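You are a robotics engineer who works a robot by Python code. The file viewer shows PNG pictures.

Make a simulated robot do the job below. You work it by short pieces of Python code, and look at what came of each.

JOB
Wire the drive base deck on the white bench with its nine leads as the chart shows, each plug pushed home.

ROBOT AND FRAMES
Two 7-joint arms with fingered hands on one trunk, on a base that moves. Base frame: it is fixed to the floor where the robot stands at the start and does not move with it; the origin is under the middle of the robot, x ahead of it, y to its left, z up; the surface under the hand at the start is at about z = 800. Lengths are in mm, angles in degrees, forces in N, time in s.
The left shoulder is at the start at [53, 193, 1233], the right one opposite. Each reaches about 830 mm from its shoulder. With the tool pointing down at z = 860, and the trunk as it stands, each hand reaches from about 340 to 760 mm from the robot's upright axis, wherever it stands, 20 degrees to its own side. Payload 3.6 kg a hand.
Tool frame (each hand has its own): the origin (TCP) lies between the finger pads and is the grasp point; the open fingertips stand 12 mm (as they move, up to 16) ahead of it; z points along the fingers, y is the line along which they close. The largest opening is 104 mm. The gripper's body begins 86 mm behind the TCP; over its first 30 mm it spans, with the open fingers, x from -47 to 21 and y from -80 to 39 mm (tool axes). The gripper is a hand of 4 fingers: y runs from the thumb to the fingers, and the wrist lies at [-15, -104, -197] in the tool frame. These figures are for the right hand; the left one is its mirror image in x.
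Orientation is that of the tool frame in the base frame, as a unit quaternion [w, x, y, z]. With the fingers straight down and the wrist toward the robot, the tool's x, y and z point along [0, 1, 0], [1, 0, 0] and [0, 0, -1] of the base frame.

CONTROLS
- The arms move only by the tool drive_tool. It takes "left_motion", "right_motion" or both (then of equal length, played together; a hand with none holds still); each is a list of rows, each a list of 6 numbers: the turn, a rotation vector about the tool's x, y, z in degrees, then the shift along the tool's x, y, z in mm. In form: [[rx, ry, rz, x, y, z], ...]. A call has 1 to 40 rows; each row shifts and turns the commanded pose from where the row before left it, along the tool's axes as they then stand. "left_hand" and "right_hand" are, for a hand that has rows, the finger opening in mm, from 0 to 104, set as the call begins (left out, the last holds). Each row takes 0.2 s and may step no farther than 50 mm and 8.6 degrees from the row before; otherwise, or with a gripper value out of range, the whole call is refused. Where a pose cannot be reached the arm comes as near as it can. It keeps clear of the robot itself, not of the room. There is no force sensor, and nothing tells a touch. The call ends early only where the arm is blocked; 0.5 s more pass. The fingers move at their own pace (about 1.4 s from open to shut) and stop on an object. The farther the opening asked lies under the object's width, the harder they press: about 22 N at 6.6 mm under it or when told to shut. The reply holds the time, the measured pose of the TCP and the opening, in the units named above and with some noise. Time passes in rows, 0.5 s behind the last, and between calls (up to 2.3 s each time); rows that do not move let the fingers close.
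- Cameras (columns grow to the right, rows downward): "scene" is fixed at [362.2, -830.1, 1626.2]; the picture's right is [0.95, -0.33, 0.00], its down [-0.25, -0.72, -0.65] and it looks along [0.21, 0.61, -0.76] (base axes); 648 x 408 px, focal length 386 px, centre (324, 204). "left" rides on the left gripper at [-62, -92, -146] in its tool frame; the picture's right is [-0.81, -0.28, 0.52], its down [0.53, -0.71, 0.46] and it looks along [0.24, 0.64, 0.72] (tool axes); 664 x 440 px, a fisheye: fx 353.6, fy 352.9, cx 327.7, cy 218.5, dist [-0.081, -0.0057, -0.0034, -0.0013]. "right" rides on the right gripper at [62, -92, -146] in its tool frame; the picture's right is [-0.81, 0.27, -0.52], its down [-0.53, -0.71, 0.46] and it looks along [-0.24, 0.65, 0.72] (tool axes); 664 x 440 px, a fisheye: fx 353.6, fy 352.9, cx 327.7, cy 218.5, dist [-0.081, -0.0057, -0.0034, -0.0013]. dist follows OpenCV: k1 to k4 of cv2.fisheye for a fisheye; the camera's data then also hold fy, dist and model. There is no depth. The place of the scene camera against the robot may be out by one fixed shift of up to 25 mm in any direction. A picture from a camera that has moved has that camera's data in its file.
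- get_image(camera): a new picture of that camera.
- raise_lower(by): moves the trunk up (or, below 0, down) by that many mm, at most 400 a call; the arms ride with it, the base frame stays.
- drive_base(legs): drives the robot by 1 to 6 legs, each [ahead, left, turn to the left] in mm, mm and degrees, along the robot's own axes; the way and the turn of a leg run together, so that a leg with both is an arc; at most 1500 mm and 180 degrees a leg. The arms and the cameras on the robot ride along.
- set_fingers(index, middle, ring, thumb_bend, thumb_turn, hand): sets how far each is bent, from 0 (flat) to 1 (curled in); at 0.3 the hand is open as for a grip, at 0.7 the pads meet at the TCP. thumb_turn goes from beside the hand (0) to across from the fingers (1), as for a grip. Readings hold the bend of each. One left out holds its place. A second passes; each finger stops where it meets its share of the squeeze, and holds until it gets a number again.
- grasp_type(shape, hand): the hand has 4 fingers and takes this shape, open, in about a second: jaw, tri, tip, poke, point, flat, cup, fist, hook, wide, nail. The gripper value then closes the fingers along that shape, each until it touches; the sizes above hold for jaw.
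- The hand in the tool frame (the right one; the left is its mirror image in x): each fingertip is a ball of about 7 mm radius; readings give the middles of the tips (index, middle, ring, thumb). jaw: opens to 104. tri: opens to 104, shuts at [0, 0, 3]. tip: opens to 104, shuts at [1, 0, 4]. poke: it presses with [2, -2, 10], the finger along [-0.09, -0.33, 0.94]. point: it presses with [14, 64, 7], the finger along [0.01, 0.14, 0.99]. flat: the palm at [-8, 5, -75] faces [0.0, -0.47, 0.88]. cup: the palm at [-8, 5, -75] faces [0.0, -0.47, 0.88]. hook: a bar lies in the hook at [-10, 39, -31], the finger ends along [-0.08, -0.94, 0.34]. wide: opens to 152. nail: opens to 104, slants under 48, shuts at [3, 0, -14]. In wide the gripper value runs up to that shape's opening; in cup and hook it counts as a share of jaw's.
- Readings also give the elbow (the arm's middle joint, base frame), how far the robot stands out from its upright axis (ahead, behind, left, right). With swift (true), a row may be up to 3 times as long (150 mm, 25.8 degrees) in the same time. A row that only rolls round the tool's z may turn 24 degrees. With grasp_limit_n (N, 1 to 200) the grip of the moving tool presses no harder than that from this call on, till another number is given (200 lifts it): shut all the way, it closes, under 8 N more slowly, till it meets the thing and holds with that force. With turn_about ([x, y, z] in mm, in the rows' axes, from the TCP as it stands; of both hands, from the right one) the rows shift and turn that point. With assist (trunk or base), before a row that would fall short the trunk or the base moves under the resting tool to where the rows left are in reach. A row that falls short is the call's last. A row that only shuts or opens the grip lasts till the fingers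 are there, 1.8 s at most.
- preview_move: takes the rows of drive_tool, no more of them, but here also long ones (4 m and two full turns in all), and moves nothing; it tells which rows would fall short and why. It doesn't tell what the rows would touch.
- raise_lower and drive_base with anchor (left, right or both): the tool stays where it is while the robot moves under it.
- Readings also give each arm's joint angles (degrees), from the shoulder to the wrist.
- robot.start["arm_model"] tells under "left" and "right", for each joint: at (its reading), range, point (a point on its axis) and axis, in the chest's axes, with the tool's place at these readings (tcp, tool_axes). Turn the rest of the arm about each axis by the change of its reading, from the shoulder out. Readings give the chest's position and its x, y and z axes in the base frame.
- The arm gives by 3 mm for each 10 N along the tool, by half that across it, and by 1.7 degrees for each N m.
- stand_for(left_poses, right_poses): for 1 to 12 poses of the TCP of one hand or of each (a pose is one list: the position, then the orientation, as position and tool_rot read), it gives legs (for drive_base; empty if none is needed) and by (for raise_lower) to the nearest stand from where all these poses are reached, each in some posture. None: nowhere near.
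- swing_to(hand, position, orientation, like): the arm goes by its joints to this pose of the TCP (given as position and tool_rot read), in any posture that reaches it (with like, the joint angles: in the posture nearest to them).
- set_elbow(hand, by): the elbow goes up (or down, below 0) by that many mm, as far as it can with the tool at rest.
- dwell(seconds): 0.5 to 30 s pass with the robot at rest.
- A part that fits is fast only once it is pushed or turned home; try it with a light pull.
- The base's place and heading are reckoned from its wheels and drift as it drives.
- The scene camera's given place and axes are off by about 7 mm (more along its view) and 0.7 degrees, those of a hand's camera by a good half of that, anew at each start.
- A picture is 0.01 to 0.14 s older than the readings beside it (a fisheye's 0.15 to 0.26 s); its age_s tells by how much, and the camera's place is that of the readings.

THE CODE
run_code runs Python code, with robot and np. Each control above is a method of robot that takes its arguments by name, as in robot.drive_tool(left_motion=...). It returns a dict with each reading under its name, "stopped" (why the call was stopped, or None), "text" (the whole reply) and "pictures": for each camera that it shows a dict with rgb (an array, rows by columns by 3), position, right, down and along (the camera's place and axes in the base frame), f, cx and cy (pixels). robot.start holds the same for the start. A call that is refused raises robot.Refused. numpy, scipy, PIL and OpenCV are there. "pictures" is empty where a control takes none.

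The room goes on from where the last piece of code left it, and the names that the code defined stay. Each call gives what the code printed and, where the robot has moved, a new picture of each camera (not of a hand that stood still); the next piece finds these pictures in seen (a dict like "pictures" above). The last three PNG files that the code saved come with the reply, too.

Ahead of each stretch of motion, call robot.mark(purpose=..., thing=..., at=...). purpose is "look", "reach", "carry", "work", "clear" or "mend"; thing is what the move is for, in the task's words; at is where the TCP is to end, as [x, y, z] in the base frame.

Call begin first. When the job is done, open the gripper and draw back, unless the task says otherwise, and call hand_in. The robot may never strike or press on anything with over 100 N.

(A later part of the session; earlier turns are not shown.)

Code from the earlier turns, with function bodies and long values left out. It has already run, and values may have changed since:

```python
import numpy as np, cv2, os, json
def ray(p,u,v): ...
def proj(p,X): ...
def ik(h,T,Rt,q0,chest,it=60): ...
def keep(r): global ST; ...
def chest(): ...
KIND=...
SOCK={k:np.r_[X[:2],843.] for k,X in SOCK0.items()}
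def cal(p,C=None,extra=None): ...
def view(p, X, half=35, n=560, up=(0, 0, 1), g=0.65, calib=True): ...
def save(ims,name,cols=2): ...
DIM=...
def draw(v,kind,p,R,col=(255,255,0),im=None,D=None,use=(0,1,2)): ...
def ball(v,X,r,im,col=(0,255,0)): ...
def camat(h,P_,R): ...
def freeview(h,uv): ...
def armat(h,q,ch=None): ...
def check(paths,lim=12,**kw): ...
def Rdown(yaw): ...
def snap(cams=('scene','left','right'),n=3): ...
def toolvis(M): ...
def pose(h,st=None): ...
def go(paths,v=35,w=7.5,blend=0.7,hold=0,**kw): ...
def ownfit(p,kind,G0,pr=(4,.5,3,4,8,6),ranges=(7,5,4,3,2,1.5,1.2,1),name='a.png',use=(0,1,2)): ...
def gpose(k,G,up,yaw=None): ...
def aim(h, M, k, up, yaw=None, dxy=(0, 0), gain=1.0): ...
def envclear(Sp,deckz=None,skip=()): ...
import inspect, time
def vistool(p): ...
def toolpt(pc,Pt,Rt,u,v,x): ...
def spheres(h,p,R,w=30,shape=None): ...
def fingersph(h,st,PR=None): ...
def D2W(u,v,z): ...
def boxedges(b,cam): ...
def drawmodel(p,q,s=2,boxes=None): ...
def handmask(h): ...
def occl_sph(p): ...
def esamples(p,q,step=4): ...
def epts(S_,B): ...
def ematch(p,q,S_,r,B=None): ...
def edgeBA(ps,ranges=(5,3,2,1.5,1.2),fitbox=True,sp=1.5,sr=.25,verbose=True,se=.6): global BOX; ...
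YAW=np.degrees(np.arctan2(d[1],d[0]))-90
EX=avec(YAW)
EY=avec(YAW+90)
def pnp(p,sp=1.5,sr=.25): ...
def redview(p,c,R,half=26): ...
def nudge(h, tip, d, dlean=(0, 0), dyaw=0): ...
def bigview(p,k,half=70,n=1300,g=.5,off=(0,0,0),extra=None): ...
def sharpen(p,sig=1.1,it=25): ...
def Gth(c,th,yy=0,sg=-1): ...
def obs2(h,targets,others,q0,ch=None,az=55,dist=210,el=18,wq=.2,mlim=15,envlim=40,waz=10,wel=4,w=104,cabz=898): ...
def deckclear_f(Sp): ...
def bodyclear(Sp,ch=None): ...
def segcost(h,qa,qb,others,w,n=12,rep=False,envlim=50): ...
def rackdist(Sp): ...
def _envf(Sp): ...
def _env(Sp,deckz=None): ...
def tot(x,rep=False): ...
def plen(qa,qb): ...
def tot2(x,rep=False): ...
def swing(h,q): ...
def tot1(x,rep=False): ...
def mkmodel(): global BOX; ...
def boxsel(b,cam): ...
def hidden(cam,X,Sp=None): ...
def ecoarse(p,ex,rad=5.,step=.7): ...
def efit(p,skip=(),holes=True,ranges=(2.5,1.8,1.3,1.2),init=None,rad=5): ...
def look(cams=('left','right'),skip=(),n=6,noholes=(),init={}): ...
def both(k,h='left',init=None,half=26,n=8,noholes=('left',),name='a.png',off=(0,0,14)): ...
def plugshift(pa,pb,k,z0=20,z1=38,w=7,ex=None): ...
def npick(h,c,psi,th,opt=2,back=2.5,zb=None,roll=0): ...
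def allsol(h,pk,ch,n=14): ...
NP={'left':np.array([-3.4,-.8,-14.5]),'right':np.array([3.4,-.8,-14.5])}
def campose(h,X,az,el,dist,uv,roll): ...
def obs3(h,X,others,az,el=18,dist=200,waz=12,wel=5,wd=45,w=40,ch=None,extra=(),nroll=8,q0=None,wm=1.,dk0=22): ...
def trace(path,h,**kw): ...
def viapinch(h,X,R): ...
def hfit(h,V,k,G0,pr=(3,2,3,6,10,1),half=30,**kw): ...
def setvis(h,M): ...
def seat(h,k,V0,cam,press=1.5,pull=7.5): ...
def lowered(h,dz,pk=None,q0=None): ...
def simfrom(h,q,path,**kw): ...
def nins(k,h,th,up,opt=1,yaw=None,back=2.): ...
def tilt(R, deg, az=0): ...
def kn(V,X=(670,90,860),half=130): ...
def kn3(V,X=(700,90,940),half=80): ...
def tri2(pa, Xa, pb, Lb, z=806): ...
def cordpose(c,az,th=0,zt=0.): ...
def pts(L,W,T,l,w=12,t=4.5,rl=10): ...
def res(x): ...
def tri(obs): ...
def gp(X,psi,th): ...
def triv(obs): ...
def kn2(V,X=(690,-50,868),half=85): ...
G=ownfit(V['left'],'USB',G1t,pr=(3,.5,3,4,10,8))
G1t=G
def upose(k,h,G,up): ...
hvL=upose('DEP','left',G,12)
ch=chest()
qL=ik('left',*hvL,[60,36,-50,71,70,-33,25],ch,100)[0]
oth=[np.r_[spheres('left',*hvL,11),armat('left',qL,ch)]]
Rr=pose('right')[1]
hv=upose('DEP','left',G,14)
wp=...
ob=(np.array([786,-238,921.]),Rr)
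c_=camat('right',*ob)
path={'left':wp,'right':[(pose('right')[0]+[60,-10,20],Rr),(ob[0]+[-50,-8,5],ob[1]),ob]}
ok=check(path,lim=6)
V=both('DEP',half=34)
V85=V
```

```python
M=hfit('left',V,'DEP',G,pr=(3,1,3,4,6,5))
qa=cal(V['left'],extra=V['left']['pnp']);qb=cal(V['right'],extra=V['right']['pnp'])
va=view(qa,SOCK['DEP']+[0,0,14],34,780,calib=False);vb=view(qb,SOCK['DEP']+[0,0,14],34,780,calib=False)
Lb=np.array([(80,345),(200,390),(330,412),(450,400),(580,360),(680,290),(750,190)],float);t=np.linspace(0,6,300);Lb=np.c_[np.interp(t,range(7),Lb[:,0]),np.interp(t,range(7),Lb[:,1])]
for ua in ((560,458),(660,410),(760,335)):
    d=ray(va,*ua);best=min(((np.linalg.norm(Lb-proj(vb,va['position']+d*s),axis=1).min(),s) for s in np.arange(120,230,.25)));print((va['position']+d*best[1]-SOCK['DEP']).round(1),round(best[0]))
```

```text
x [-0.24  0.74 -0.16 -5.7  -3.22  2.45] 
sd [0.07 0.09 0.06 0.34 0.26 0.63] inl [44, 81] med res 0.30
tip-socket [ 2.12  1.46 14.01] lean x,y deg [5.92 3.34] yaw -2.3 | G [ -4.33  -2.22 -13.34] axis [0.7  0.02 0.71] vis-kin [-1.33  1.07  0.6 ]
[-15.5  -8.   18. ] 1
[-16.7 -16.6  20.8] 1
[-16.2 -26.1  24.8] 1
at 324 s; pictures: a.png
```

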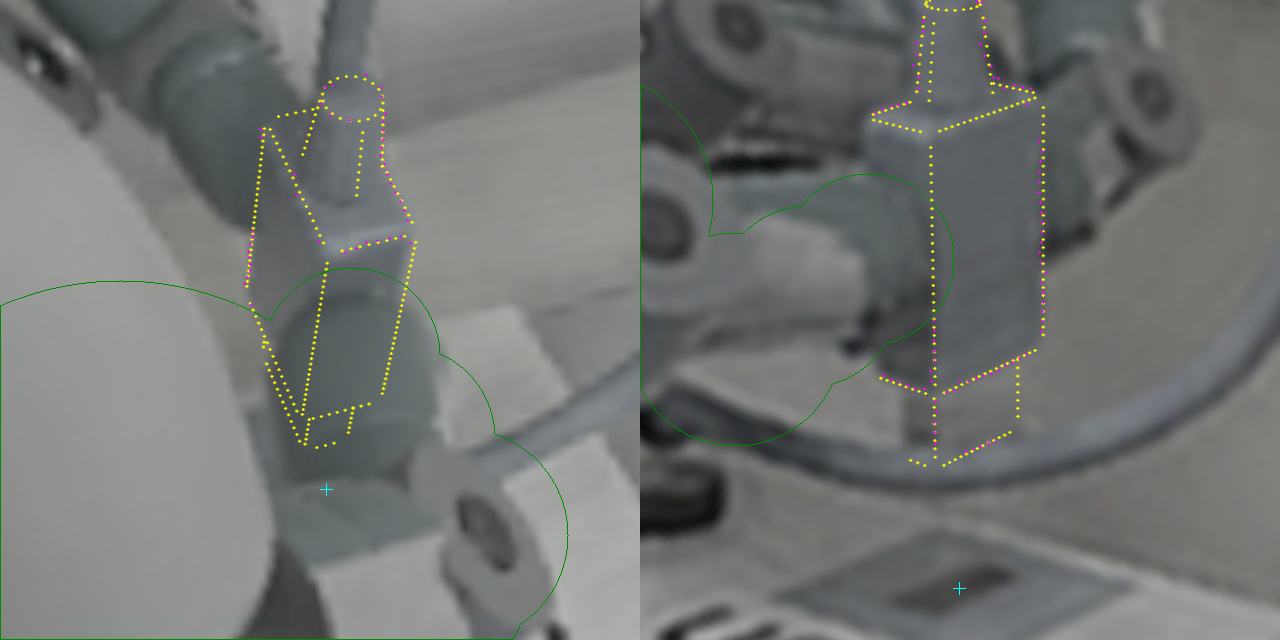

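```python
tg=aim('left',M,'DEP',3.0); Sp=spheres('left',*tg,11); print(tg[0],envclear(Sp))
ch_=lambda S:(848.3+(S[:,1]+172)*.068-S[:,0]-S[:,3]).round(1)
print(np.c_[Sp[:,:3].round(),ch_(Sp)])
```

```text
[ 791.53 -178.74  850.64] {'left': 384, 'door': 394, 'back': 47, 'chart': 9, 'poster': 557, 'bench': 46, 'deck': 11}
[[ 779.  -170.   863.    61.7]
 [ 805.  -170.   862.    35.7]
 [ 760.  -170.   861.    79.7]
 [ 750.  -145.   886.    82.4]
 [ 820.  -168.   865.    20.2]
 [ 832.  -155.   880.     7.1]
 [ 810.  -148.   867.    29.1]
 [ 822.  -135.   856.    20.7]
 [ 798.  -134.   859.    44.7]
 [ 805.  -114.   899.    12.7]
 [ 768.   -99.   915.    49.4]
 [ 728.   -66.   945.    81. ]
 [ 690.   -30.   983.   112.7]
 [ 698.  -118.  1006.   131.3]]
at 324 s; pictures: none, as the robot has not moved
```

```python
robot.mark(purpose='work',thing='grey USB plug into DEPTH CAMERA',at=(tg[0]-[0,0,11]).round().tolist())
go({'left':[tg]},v=5,w=3)
V=both('DEP',init=V85,half=22,off=(0,0,10),name='b.png');V86=V
M=hfit('left',V,'DEP',M['G'],pr=(2,1,2,3,4,4),half=26)
```

```text
left at [ 793.9 -177.9  850.8] err [2.37 0.84 0.16] 0.29 deg w 9.3 q [ 50.  12.  -4.  70.  54. -60.   6.] elbow [404.0, -38.7, 973.0] t 325.6
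left 0 419 med 0.22 [ 0.33 -0.38  0.36 -2.18 -2.19  0.41] sd [0.23 0.22 0.22]
right 2 505 med 0.26 [ 0.15 -0.07  0.13  0.55  3.09  0.91] sd [0.14 0.12 0.17]
left picture right [-0.52 -0.85  0.  ] elev 54 px/mm 17.7
right picture right [ 0.59 -0.81  0.  ] elev 19 px/mm 17.7
x [-0.43  0.09  0.08  1.34  0.94 -3.09] 
sd [0.08 0.12 0.08 0.39 0.31 0.55] inl [52, 79] med res 0.29
tip-socket [0.08 0.54 4.17] lean x,y deg [-1.02 -0.72] yaw 3.3 | G [ -4.57  -2.32 -13.71] axis [ 0.69 -0.    0.72] vis-kin [-1.72 -0.09  0.57]
at 326 s; pictures: scene, left, b.png, a.png
```

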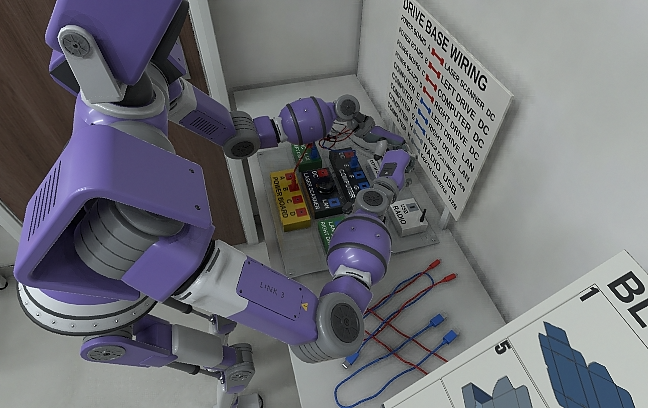

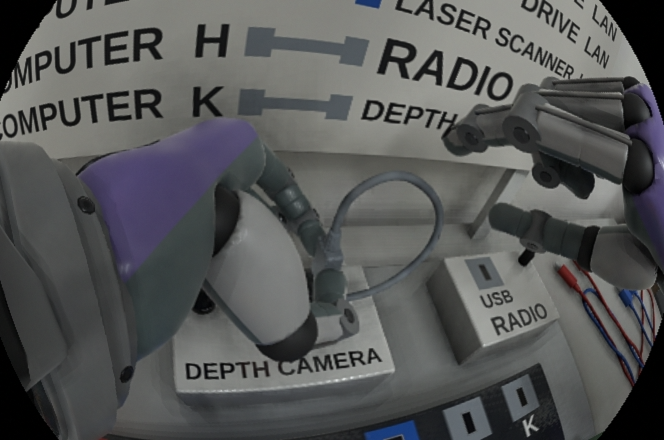

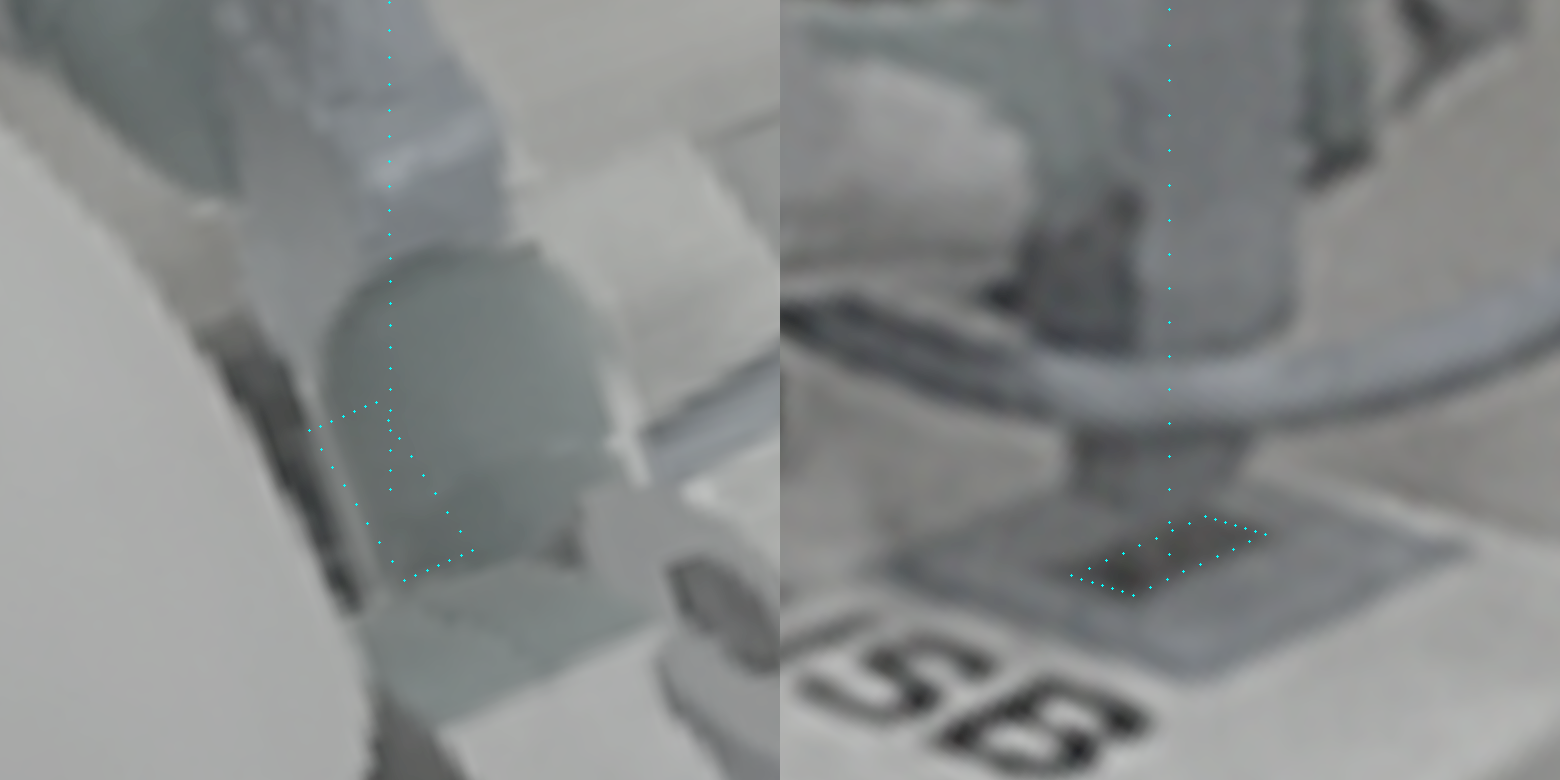

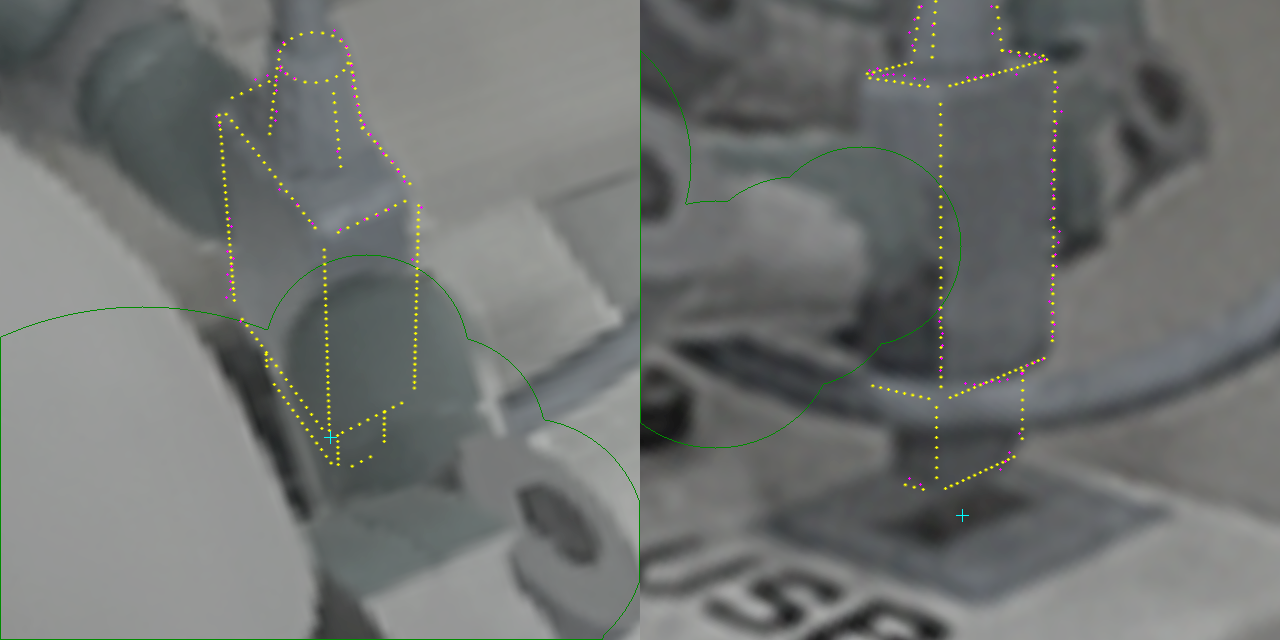

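```python
setvis('left',M)
t1=nudge('left',M['tip'],[0,-.5,-2.2],(0.5,0.5),-1.5);t2=(t1[0]+[0,0,-6],t1[1])
go({'left':[t1,t2]},v=2,w=2)
def ob1(k,init,cam='right',half=20,off=(0,0,10),n=8):
    V=look((cam,),skip=(k,),n=n,noholes=('left',),init={cam:init[cam]['pnp']});pp=sharpen(V[cam],1.,12) if cam=='right' else V[cam]
    v=view(cal(pp,extra=pp['pnp']),SOCK[k]+off,half,700,calib=False,g=.5);im=v['rgb'].copy();D=DIM[KIND[k]];t=np.linspace(0,6.28,30)
    O=SOCK[k]+(3.1*np.c_[np.cos(t),np.sin(t),0*t] if KIND[k]=='DC' else np.array([a*EX*D['w']/2+b*EY*D['t']/2 for a in np.linspace(-1,1,9) for b in np.linspace(-1,1,7) if max(abs(a),abs(b))==1]))
    for u in np.r_[proj(v,O),proj(v,SOCK[k]+np.arange(0,45,2.)[:,None]*[0,0,1])]: cv2.circle(im,(int(round(u[0])),int(round(u[1]))),1,(0,255,255),-1)
    return V,im
V=both('DEP',init=V86,half=22,off=(0,0,10),name='b.png');V87=V
M=hfit('left',V,'DEP',M['G'],pr=(2,1,2,3,4,4),half=26,name='c.png');import os;os.remove('c.png')
```

```text
left at [ 794.4 -178.   844.3] err [2.45 0.62 1.16] 0.82 deg w 7.9 q [ 51.  13.  -4.  67.  56. -59.   4.] elbow [407.6, -38.0, 974.7] t 327.4
left 0 435 med 0.21 [ 0.13 -0.25  0.1  -1.32 -0.85  0.87] sd [0.2 0.2 0.2]
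right 3 493 med 0.27 [ 0.17 -0.09  0.11  0.66  2.61  0.93] sd [0.14 0.12 0.18]
left picture right [-0.54 -0.84  0.  ] elev 53 px/mm 17.7
right picture right [ 0.59 -0.81  0.  ] elev 19 px/mm 17.7
x [ 0.01 -0.33 -0.19  3.63  0.76 -1.32] 
sd [0.07 0.08 0.05 0.39 0.25 0.47] inl [60, 80] med res 0.33
tip-socket [ 0.19  0.21 -1.86] lean x,y deg [-4.59 -1.12] yaw 3.1 | G [ -4.7   -2.   -13.58] axis [ 0.68 -0.07  0.73] vis-kin [-1.27  0.02  0.96]
at 328 s; pictures: scene, left, b.png
```

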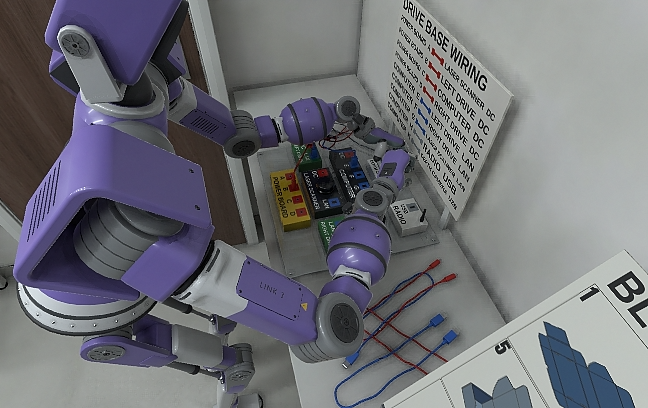

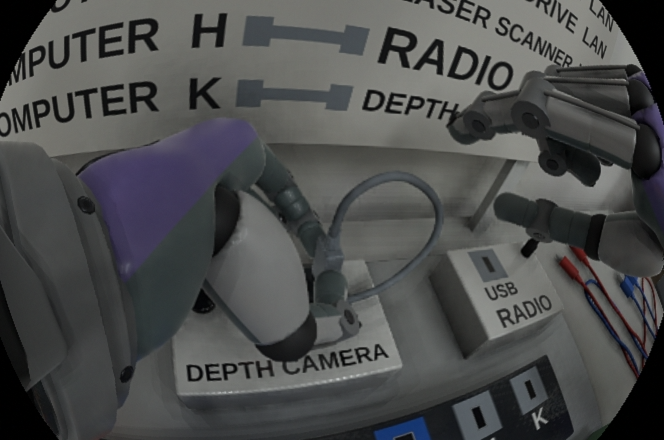

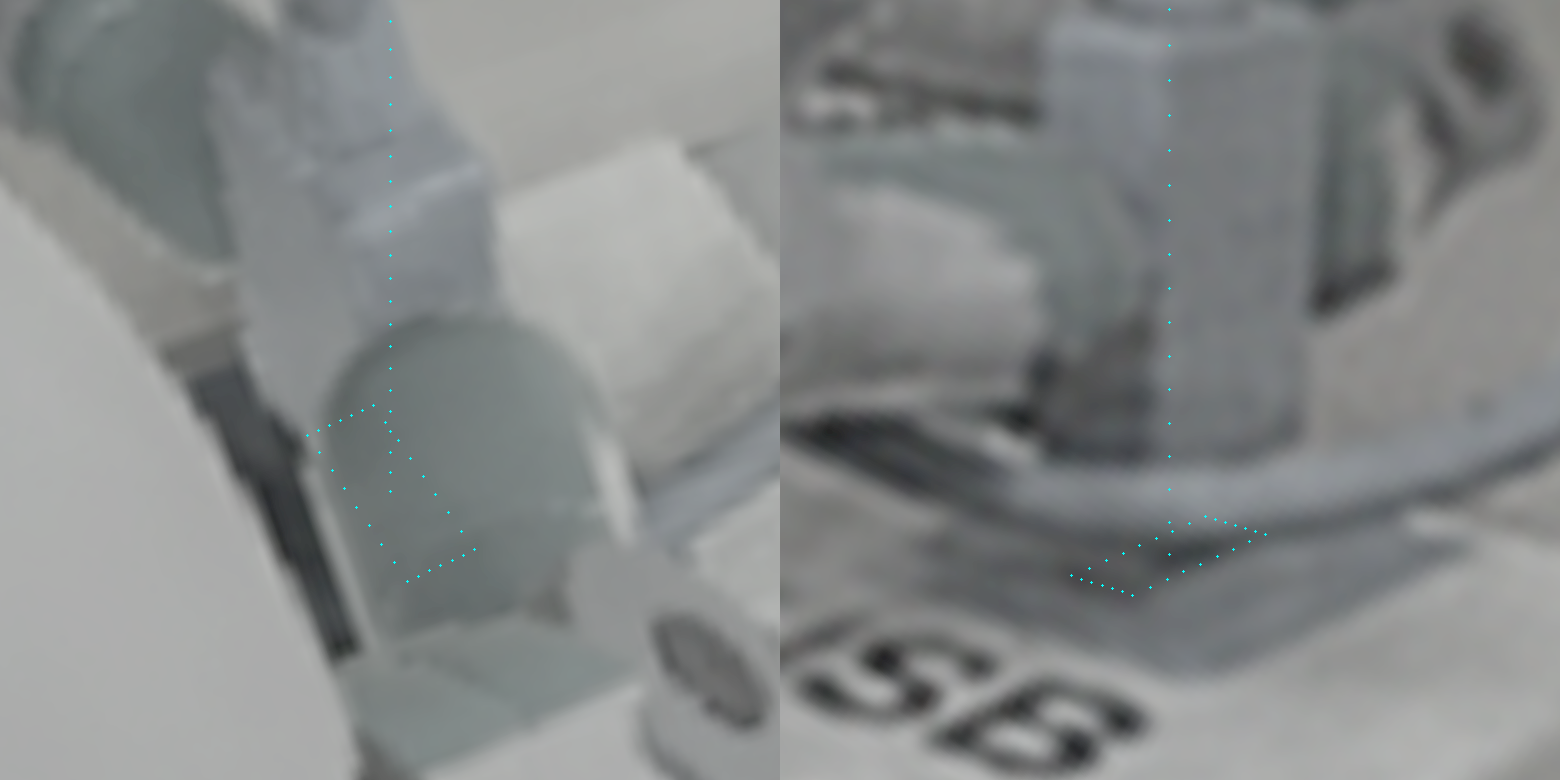

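```python
P_,R_=pose('left')
go({'left':[(P_+[-1.5,-.3,-1.5],R_),(P_+[-1.8,-.3,-8.5],R_)]},v=2)
V=both('DEP',init=V87,half=22,off=(0,0,10),name='b.png');V88=V
M=hfit('left',V,'DEP',M['G'],pr=(2,1,2,3,4,4),half=26,name='c.png');os.remove('c.png')
```

```text
left at [ 793.2 -177.1  840.6] err [3.05 1.82 5.96] 0.32 deg w 8.5 q [ 50.  12.  -4.  67.  56. -58.   3.] elbow [406.2, -36.5, 973.9] t 329.4
left 0 450 med 0.21 [ 0.1  -0.2   0.16 -1.03 -0.42  0.59] sd [0.19 0.18 0.18]
right 2 492 med 0.28 [ 0.21 -0.2   0.01 -0.13  3.67  0.88] sd [0.15 0.12 0.18]
left picture right [-0.53 -0.85  0.  ] elev 52 px/mm 17.7
right picture right [ 0.59 -0.81  0.  ] elev 19 px/mm 17.7
x [-0.42  0.51 -0.74 -2.76  0.13  1.83] 
sd [0.08 0.09 0.05 0.39 0.26 0.54] inl [52, 88] med res 0.31
tip-socket [-0.12  0.16 -5.49] lean x,y deg [-1.44 -1.07] yaw 1.4 | G [ -5.56  -2.47 -13.4 ] axis [ 0.68 -0.02  0.73] vis-kin [-0.95 -0.16  0.61]
at 329 s; pictures: scene, left, b.png
```

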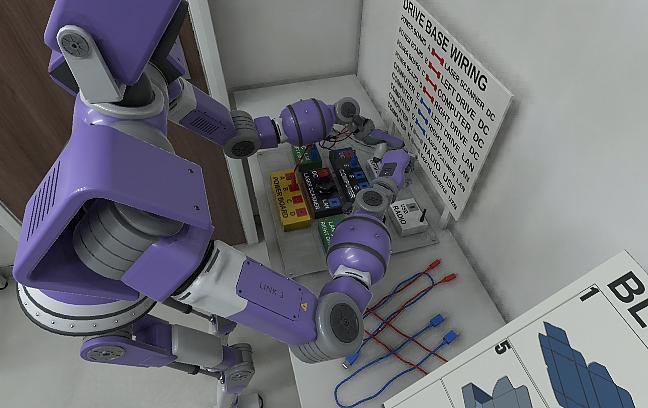

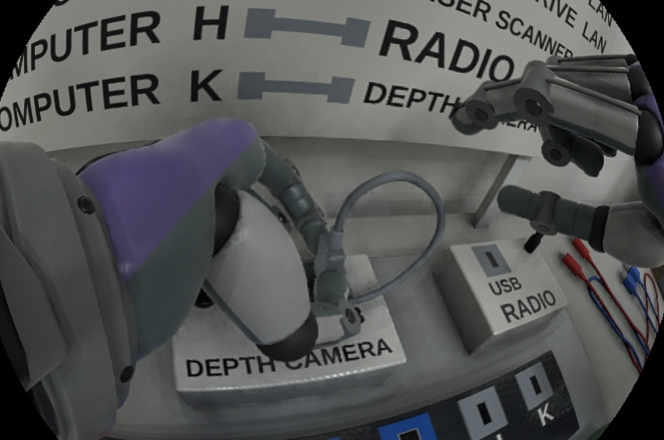

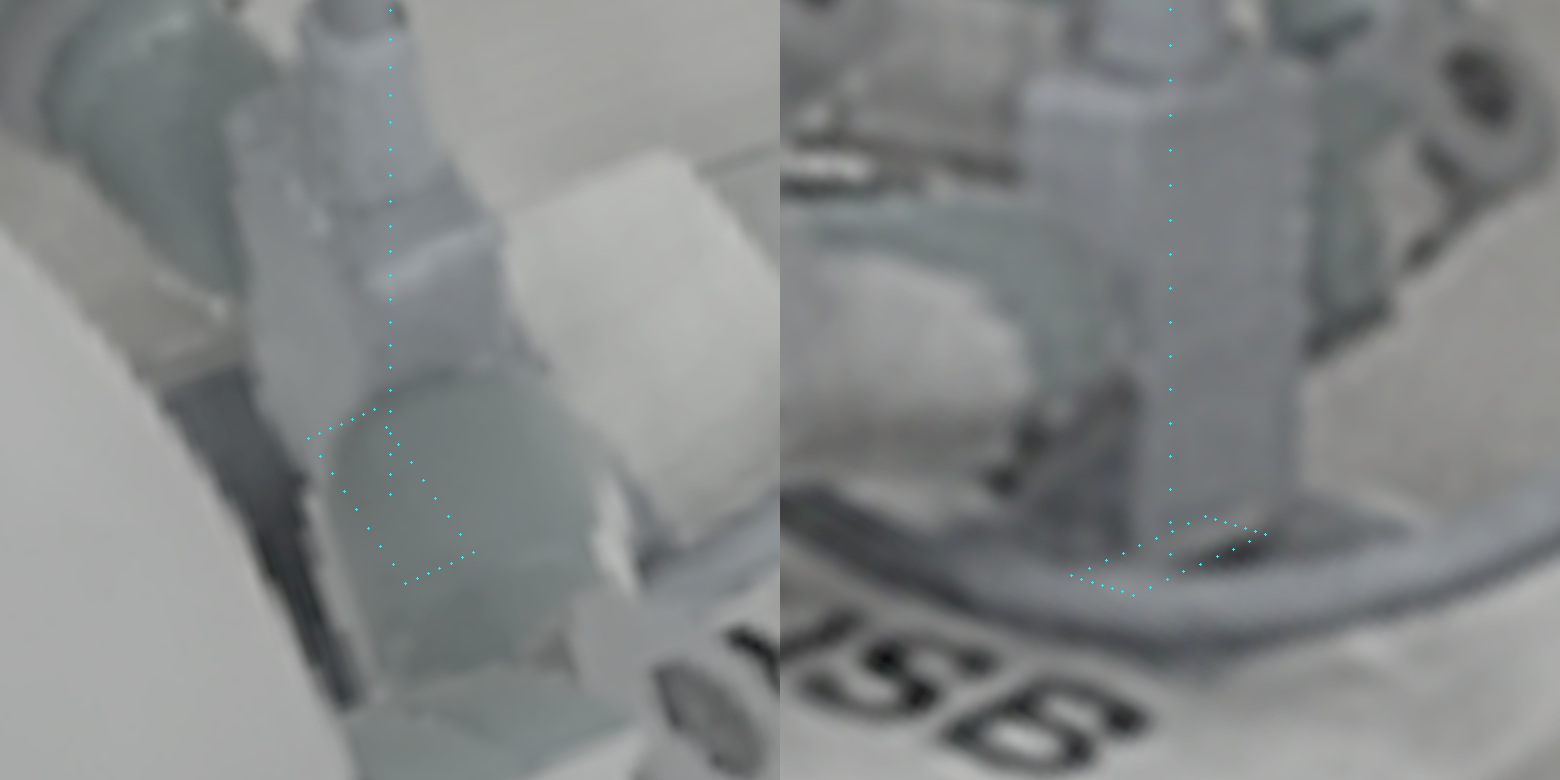

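```python
pp=sharpen(V['right'],1.,15);q=cal(pp,extra=pp['pnp']);v=view(q,SOCK['DEP']+[0,25,12],50,1100,calib=False,g=.45);im=v['rgb'].copy()
Pv,Rv=toolvis(M),M['R']@M['G'][1].T;Sp=spheres('left',Pv,Rv,9)
for s in Sp[:9]: ball(v,s[:3],s[3],im)
save([im],'a.png',1);print((Sp[:9,:3]-SOCK['DEP']).round(1))
print([ (x['right']['st']['left_position']) for x in (V86,V87,V88)])
```

```text
[[ -9.1   4.1  13.9]
 [ 14.9   3.6  13.7]
 [-28.1   4.1  12.2]
 [-38.4  29.4  36.8]
 [ 30.    5.   16.8]
 [ 43.1  17.9  31.9]
 [ 21.4  25.6  19.4]
 [ 33.6  38.3   8.2]
 [  9.6  39.5  10.5]]
[[793.9, -177.9, 850.8], [794.4, -178.0, 844.3], [793.2, -177.1, 840.6]]
at 329 s; pictures: a.png
```

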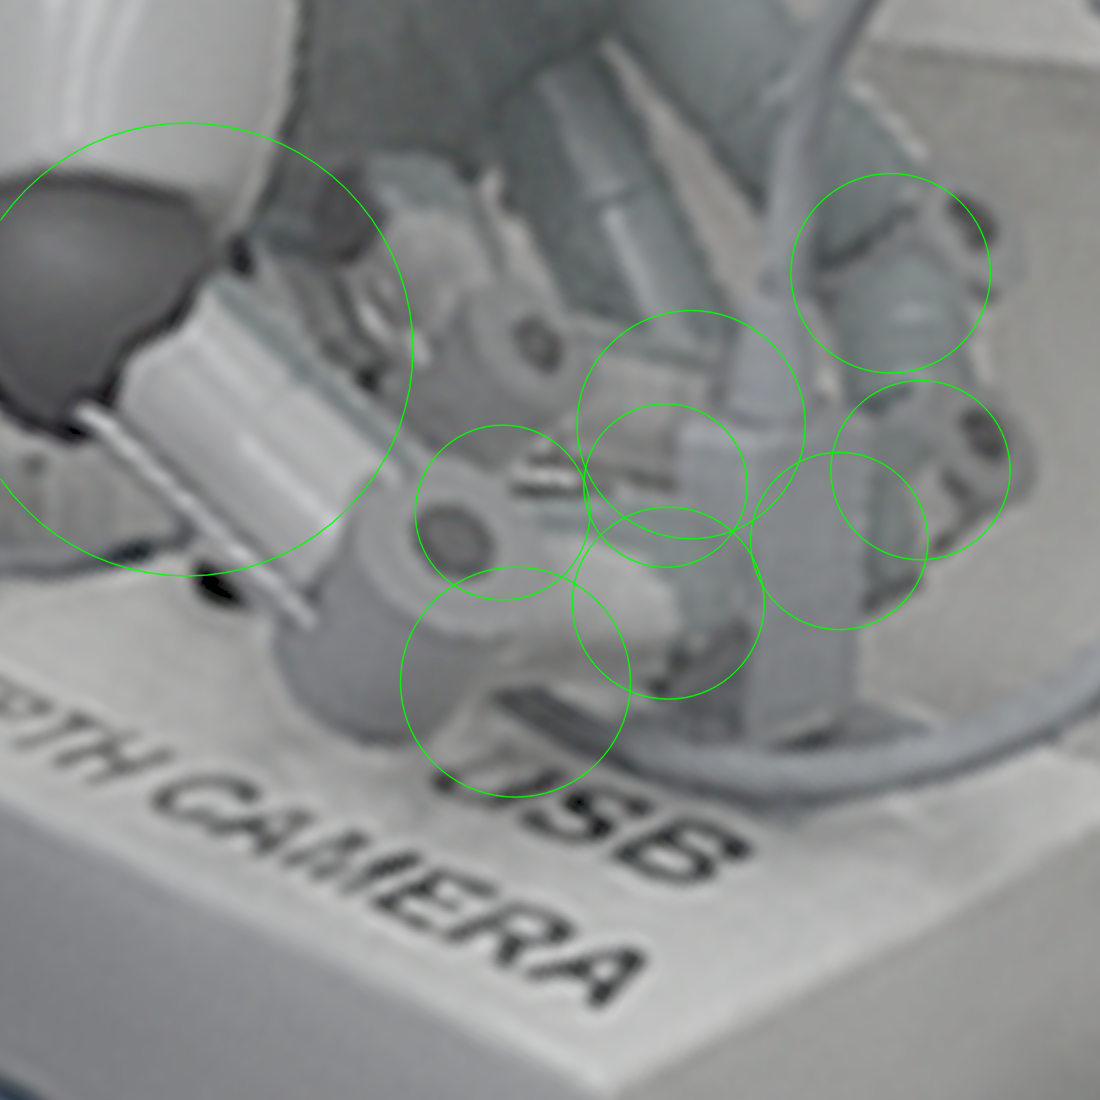

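```python
P_,R_=pose('left');print(P_,Pv)
go({'left':[(P_+[0.5,.5,6.5],R_)]},v=3)
keep(robot.drive_tool(left_motion=[[0]*6]*2,left_hand=20))
P_,R_=pose('left');go({'left':[(P_+[0,0,5.5],R_)]},v=3)
V=both('DEP',init=V88,half=26,off=(0,0,14),name='b.png');V89=V
```

```text
[ 790.15 -178.92  834.64] [ 792.25 -177.26  841.21]
left at [ 792.9 -177.2  841. ] err [ 2.25  1.22 -0.14] 0.52 deg w 8.4 q [ 50.  13.  -4.  68.  56. -59.   3.] elbow [406.2, -36.5, 973.9] t 330.4
left at [ 791.5 -177.8  846.1] err [ 0.85  0.62 -0.54] 0.97 deg w 20.5 q [ 50.  13.  -4.  68.  55. -60.   4.] elbow [404.0, -35.7, 977.2] t 333.2
left 0 447 med 0.23 [ 0.22 -0.21  0.14 -0.68 -0.89 -0.08] sd [0.21 0.21 0.22]
right 2 498 med 0.29 [ 0.26 -0.17  0.07 -0.02  3.51  0.82] sd [0.14 0.11 0.18]
left picture right [-0.54 -0.84  0.  ] elev 52 px/mm 15.0
right picture right [ 0.59 -0.81  0.  ] elev 18 px/mm 15.0
at 333 s; pictures: scene, left, b.png
```

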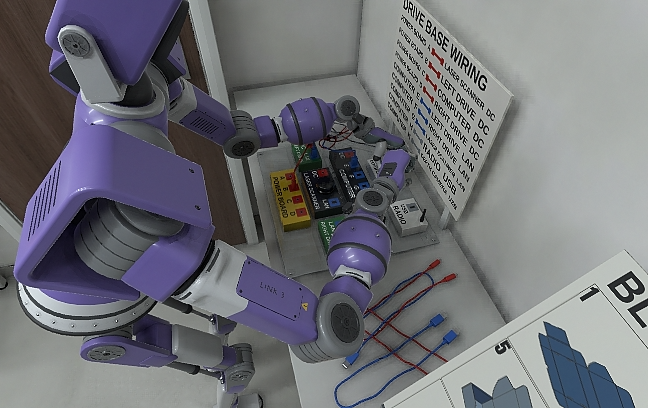

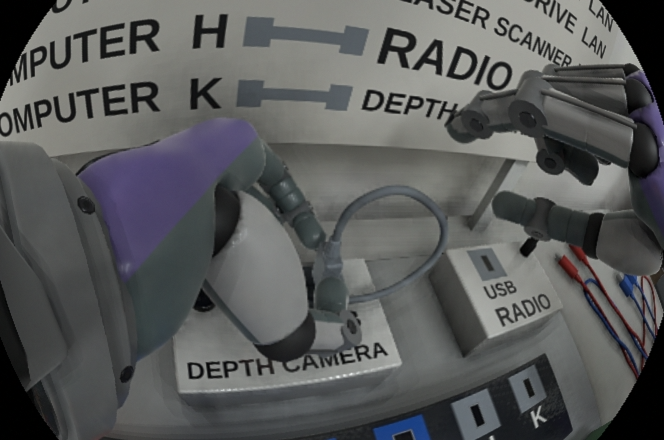

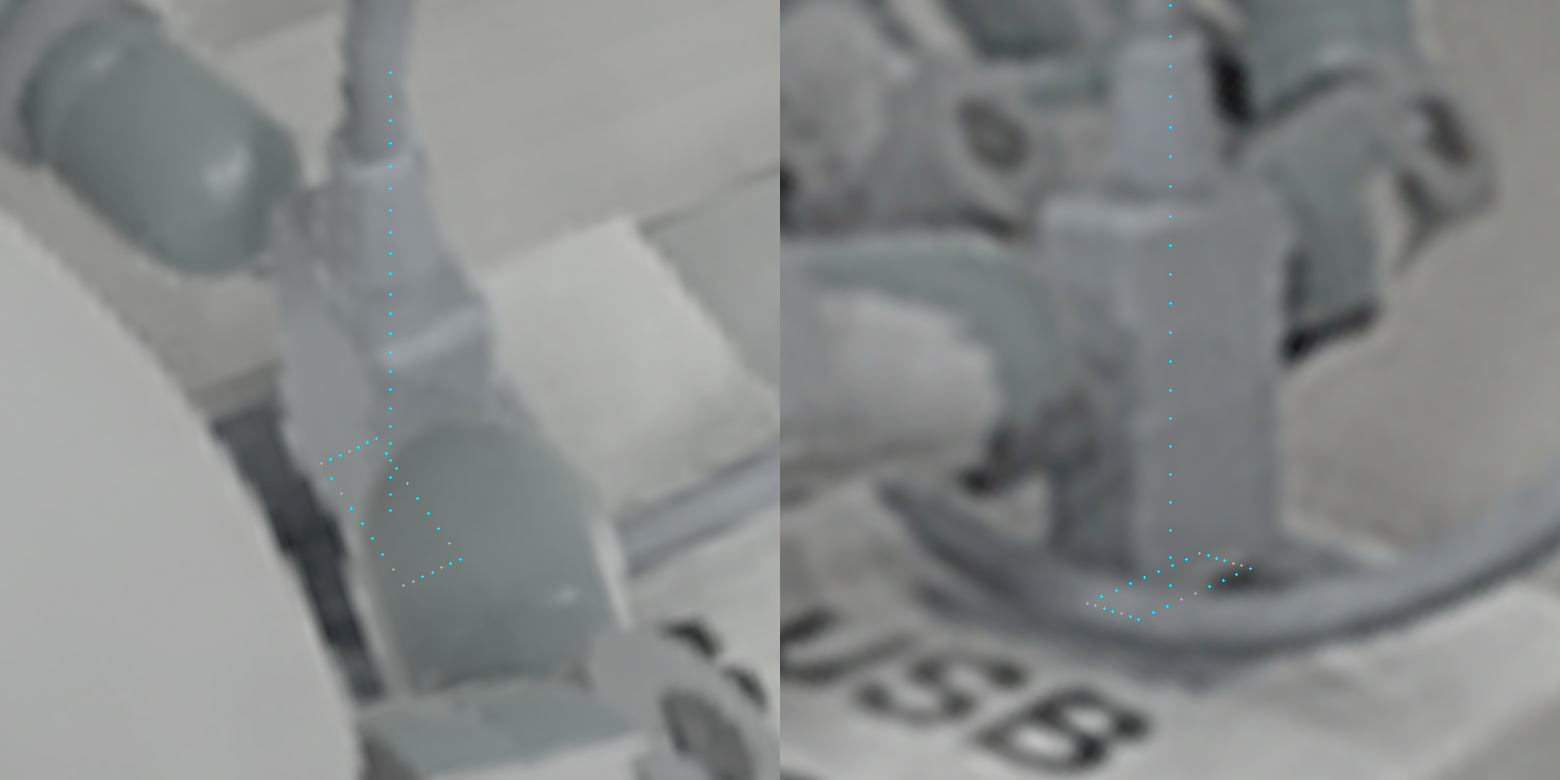

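```python
Pv,Rv=vistool(V['left']);tips=np.array(ST['left_fingertips']);print(((Pv+tips[[0,3]]@Rv.T)-SOCK['DEP']).round(1),(Pv+Rv@NP['left']-SOCK['DEP']).round(1))
keep(robot.drive_tool(left_motion=[[0]*6]*2,left_hand=0));print(ST['left_gripper_width'])
P_,R_=pose('left');go({'left':[(P_+[0,-.5,-8],R_)]},v=2)
V=both('DEP',init=V89,half=22,off=(0,0,10),name='b.png');V90=V
G2_=(M['G'][0]+5.5*M['G'][1][:,0],M['G'][1]);M=hfit('left',V,'DEP',G2_,pr=(3,1,2,3,4,4),half=26,name='c.png');os.remove('c.png')
```

```text
[[ 20.3   3.3  18.1]
 [-15.5   4.5  19.7]] [ 1.7  2.7 19.6]
10.3
left at [ 792.4 -178.8  844.9] err [1.75 0.12 6.26] 0.48 deg w 10.8 q [ 50.  13.  -4.  68.  56. -59.   3.] elbow [405.3, -39.5, 975.7] t 336.2
left 0 443 med 0.20 [ 0.13 -0.09  0.11 -0.51 -0.06  0.15] sd [0.19 0.19 0.19]
right 2 498 med 0.29 [ 0.18 -0.14  0.06 -0.39  4.11  0.73] sd [0.15 0.12 0.18]
left picture right [-0.54 -0.84  0.  ] elev 53 px/mm 17.7
right picture right [ 0.59 -0.81  0.  ] elev 19 px/mm 17.7
x [-0.05 -0.51  0.01 -0.59 -0.32 -0.84] 
sd [0.09 0.09 0.06 0.4  0.27 0.48] inl [43, 89] med res 0.29
tip-socket [ 0.16  0.09 -7.55] lean x,y deg [-1.02 -0.92] yaw 2.2 | G [-1.84 -2.05 -9.4 ] axis [ 0.68 -0.01  0.73] vis-kin [-0.42  1.5  -0.28]
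at 336 s; pictures: scene, left, b.png
```

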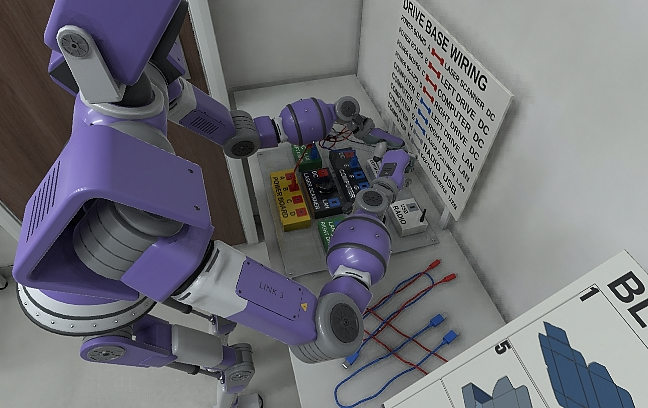

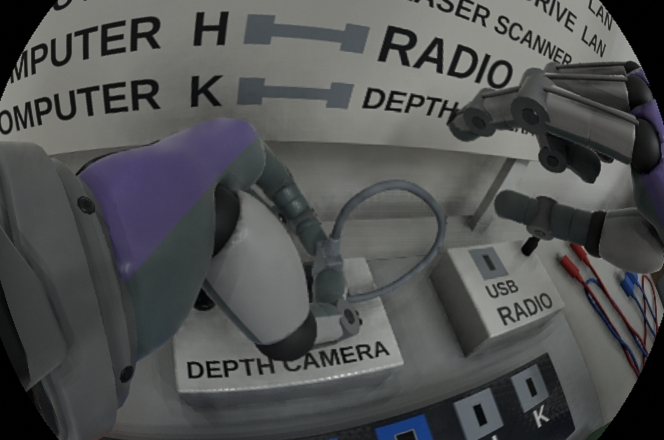

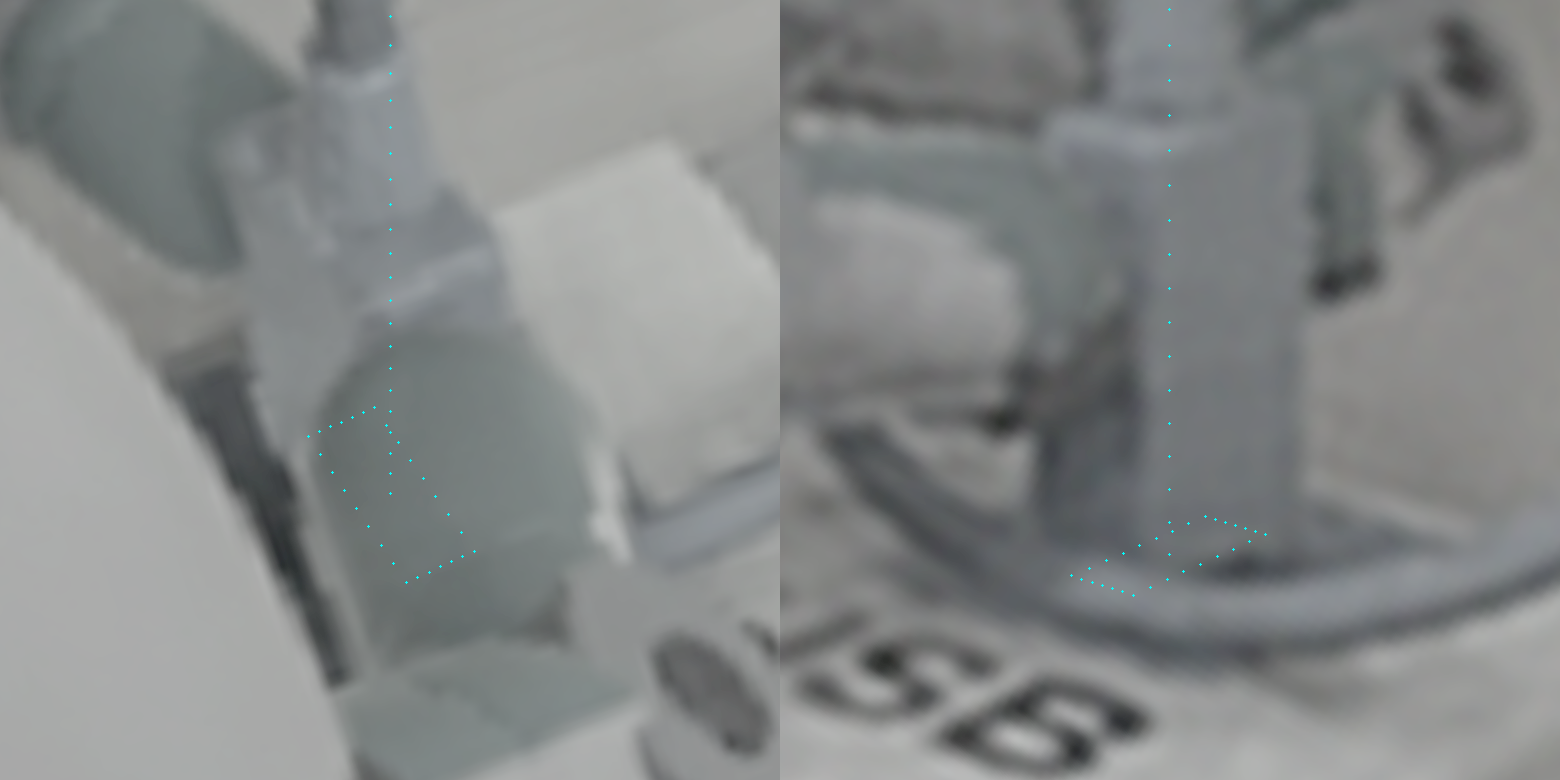

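```python
P_,R_=pose('left');go({'left':[(P_+[0,-.3,-2.5],R_)]},v=1.5)
V=both('DEP',init=V90,half=22,off=(0,0,10),name='b.png');V91=V
M=hfit('left',V,'DEP',M['G'],pr=(3,1,2,3,4,4),half=26,name='c.png');os.remove('c.png')
```

```text
left at [ 792.7 -179.1  842.4] err [2.05 0.12 6.26] 0.38 deg w 11.2 q [ 50.  13.  -4.  67.  56. -59.   3.] elbow [403.8, -33.6, 976.7] t 337.2
left 0 447 med 0.20 [ 0.1  -0.11  0.15 -0.68  0.15  0.73] sd [0.19 0.19 0.18]
right 1 491 med 0.25 [ 0.23 -0.21  0.09 -0.54  4.02  0.4 ] sd [0.15 0.12 0.18]
left picture right [-0.53 -0.85  0.  ] elev 52 px/mm 17.7
right picture right [ 0.59 -0.81  0.  ] elev 19 px/mm 17.7
x [ 0.36  0.28 -0.08 -1.71 -0.88 -0.12] 
sd [0.09 0.1  0.07 0.37 0.27 0.47] inl [38, 81] med res 0.30
tip-socket [ 0.61  0.35 -9.26] lean x,y deg [ 0.9  -0.02] yaw 2.4 | G [-1.65 -2.34 -9.09] axis [0.7  0.02 0.72] vis-kin [-0.66  1.81  0.88]
at 337 s; pictures: scene, b.png
```

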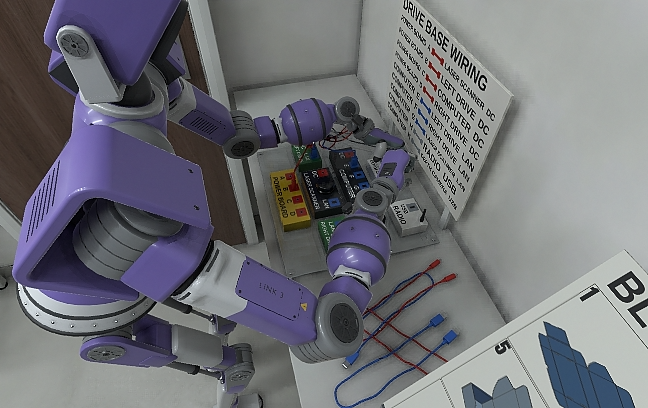

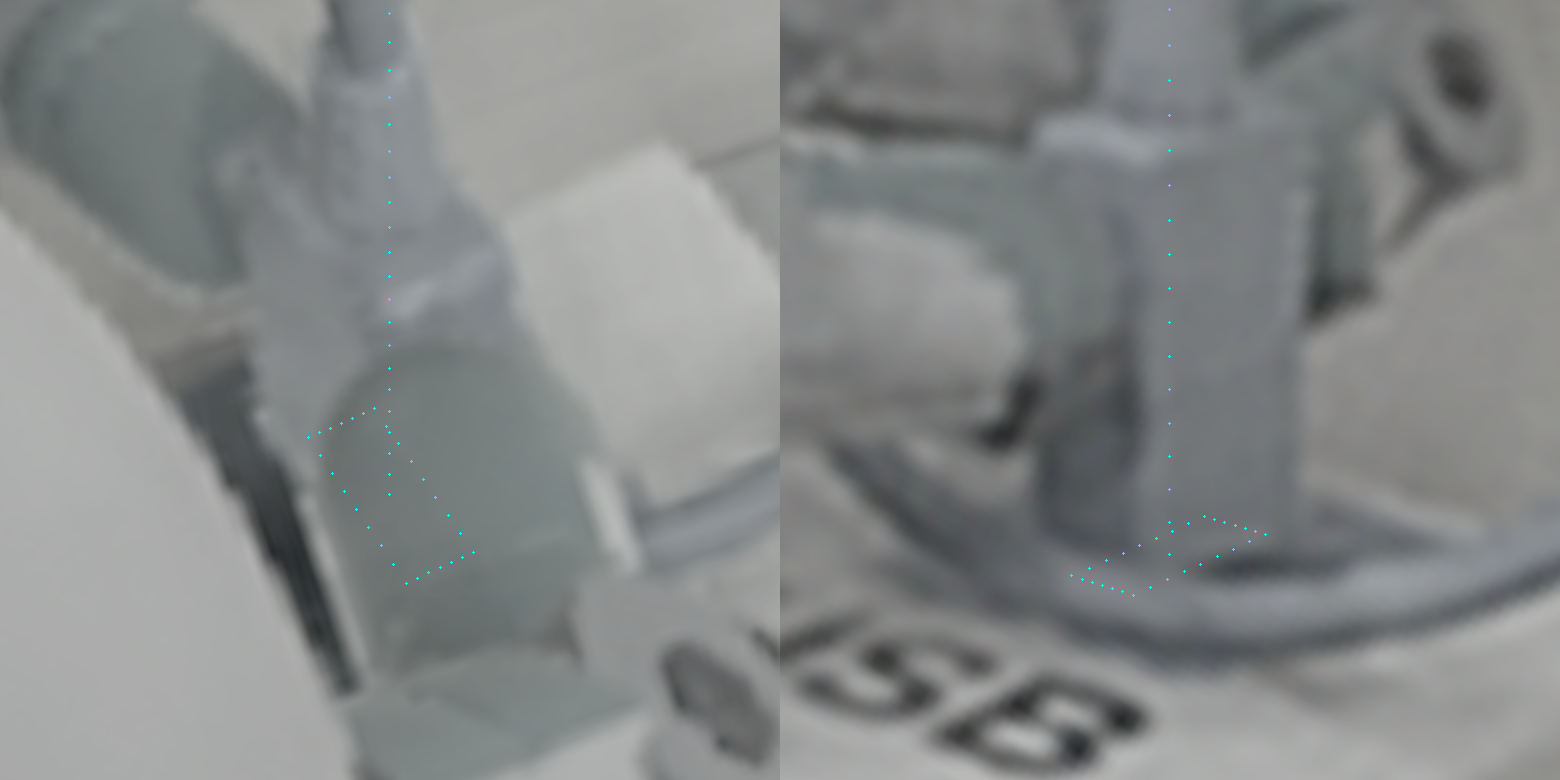

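```python
def strip(Vs,k,cam='right',ref=-1,half=34,n=680,rx=(0,0,0),g=.5):
    # align all pictures on the module's face, by its lettering, then show them with height marks
    q0=cal(Vs[ref][cam],extra=Vs[ref][cam]['pnp']);ims=[];vs=[]
    for x in Vs:
        pp=sharpen(x[cam],1.,15) if cam=='right' else x[cam];vs.append(view(dict(q0,rgb=pp['rgb']),SOCK[k]+[0,0,8],half,n,calib=False,g=g))
    g0=cv2.cvtColor(vs[ref]['rgb'],cv2.COLOR_RGB2GRAY).astype(np.float32);y0=int(proj(vs[ref],SOCK[k])[1]+8*n/2/half);T=g0[y0:n-25,25:n-25]
    for v in vs:
        gi=cv2.cvtColor(v['rgb'],cv2.COLOR_RGB2GRAY).astype(np.float32);r=cv2.matchTemplate(gi[y0-25:n,0:n],T,cv2.TM_CCOEFF_NORMED);j,i=np.unravel_index(r.argmax(),r.shape)
        im=np.roll(v['rgb'],(25-j,25-i),(0,1)).copy();im=draw(v,KIND[k],SOCK[k]+[0,0,DIM[KIND[k]]['L']/2],Rdown(YAW),im=im,use=(0,));ims.append(im[:int(n*.72),n//4:3*n//4]);print(i-25,j-25,round(float(r.max()),2),end=' | ')
    return ims
save(strip([V88,V89,V90,V91],'DEP',n=900),'a.png',4)
```

```text
-4 -3 0.98 | -9 4 0.97 | -4 -3 0.99 | 0 0 1.0 |
at 337 s; pictures: a.png
```

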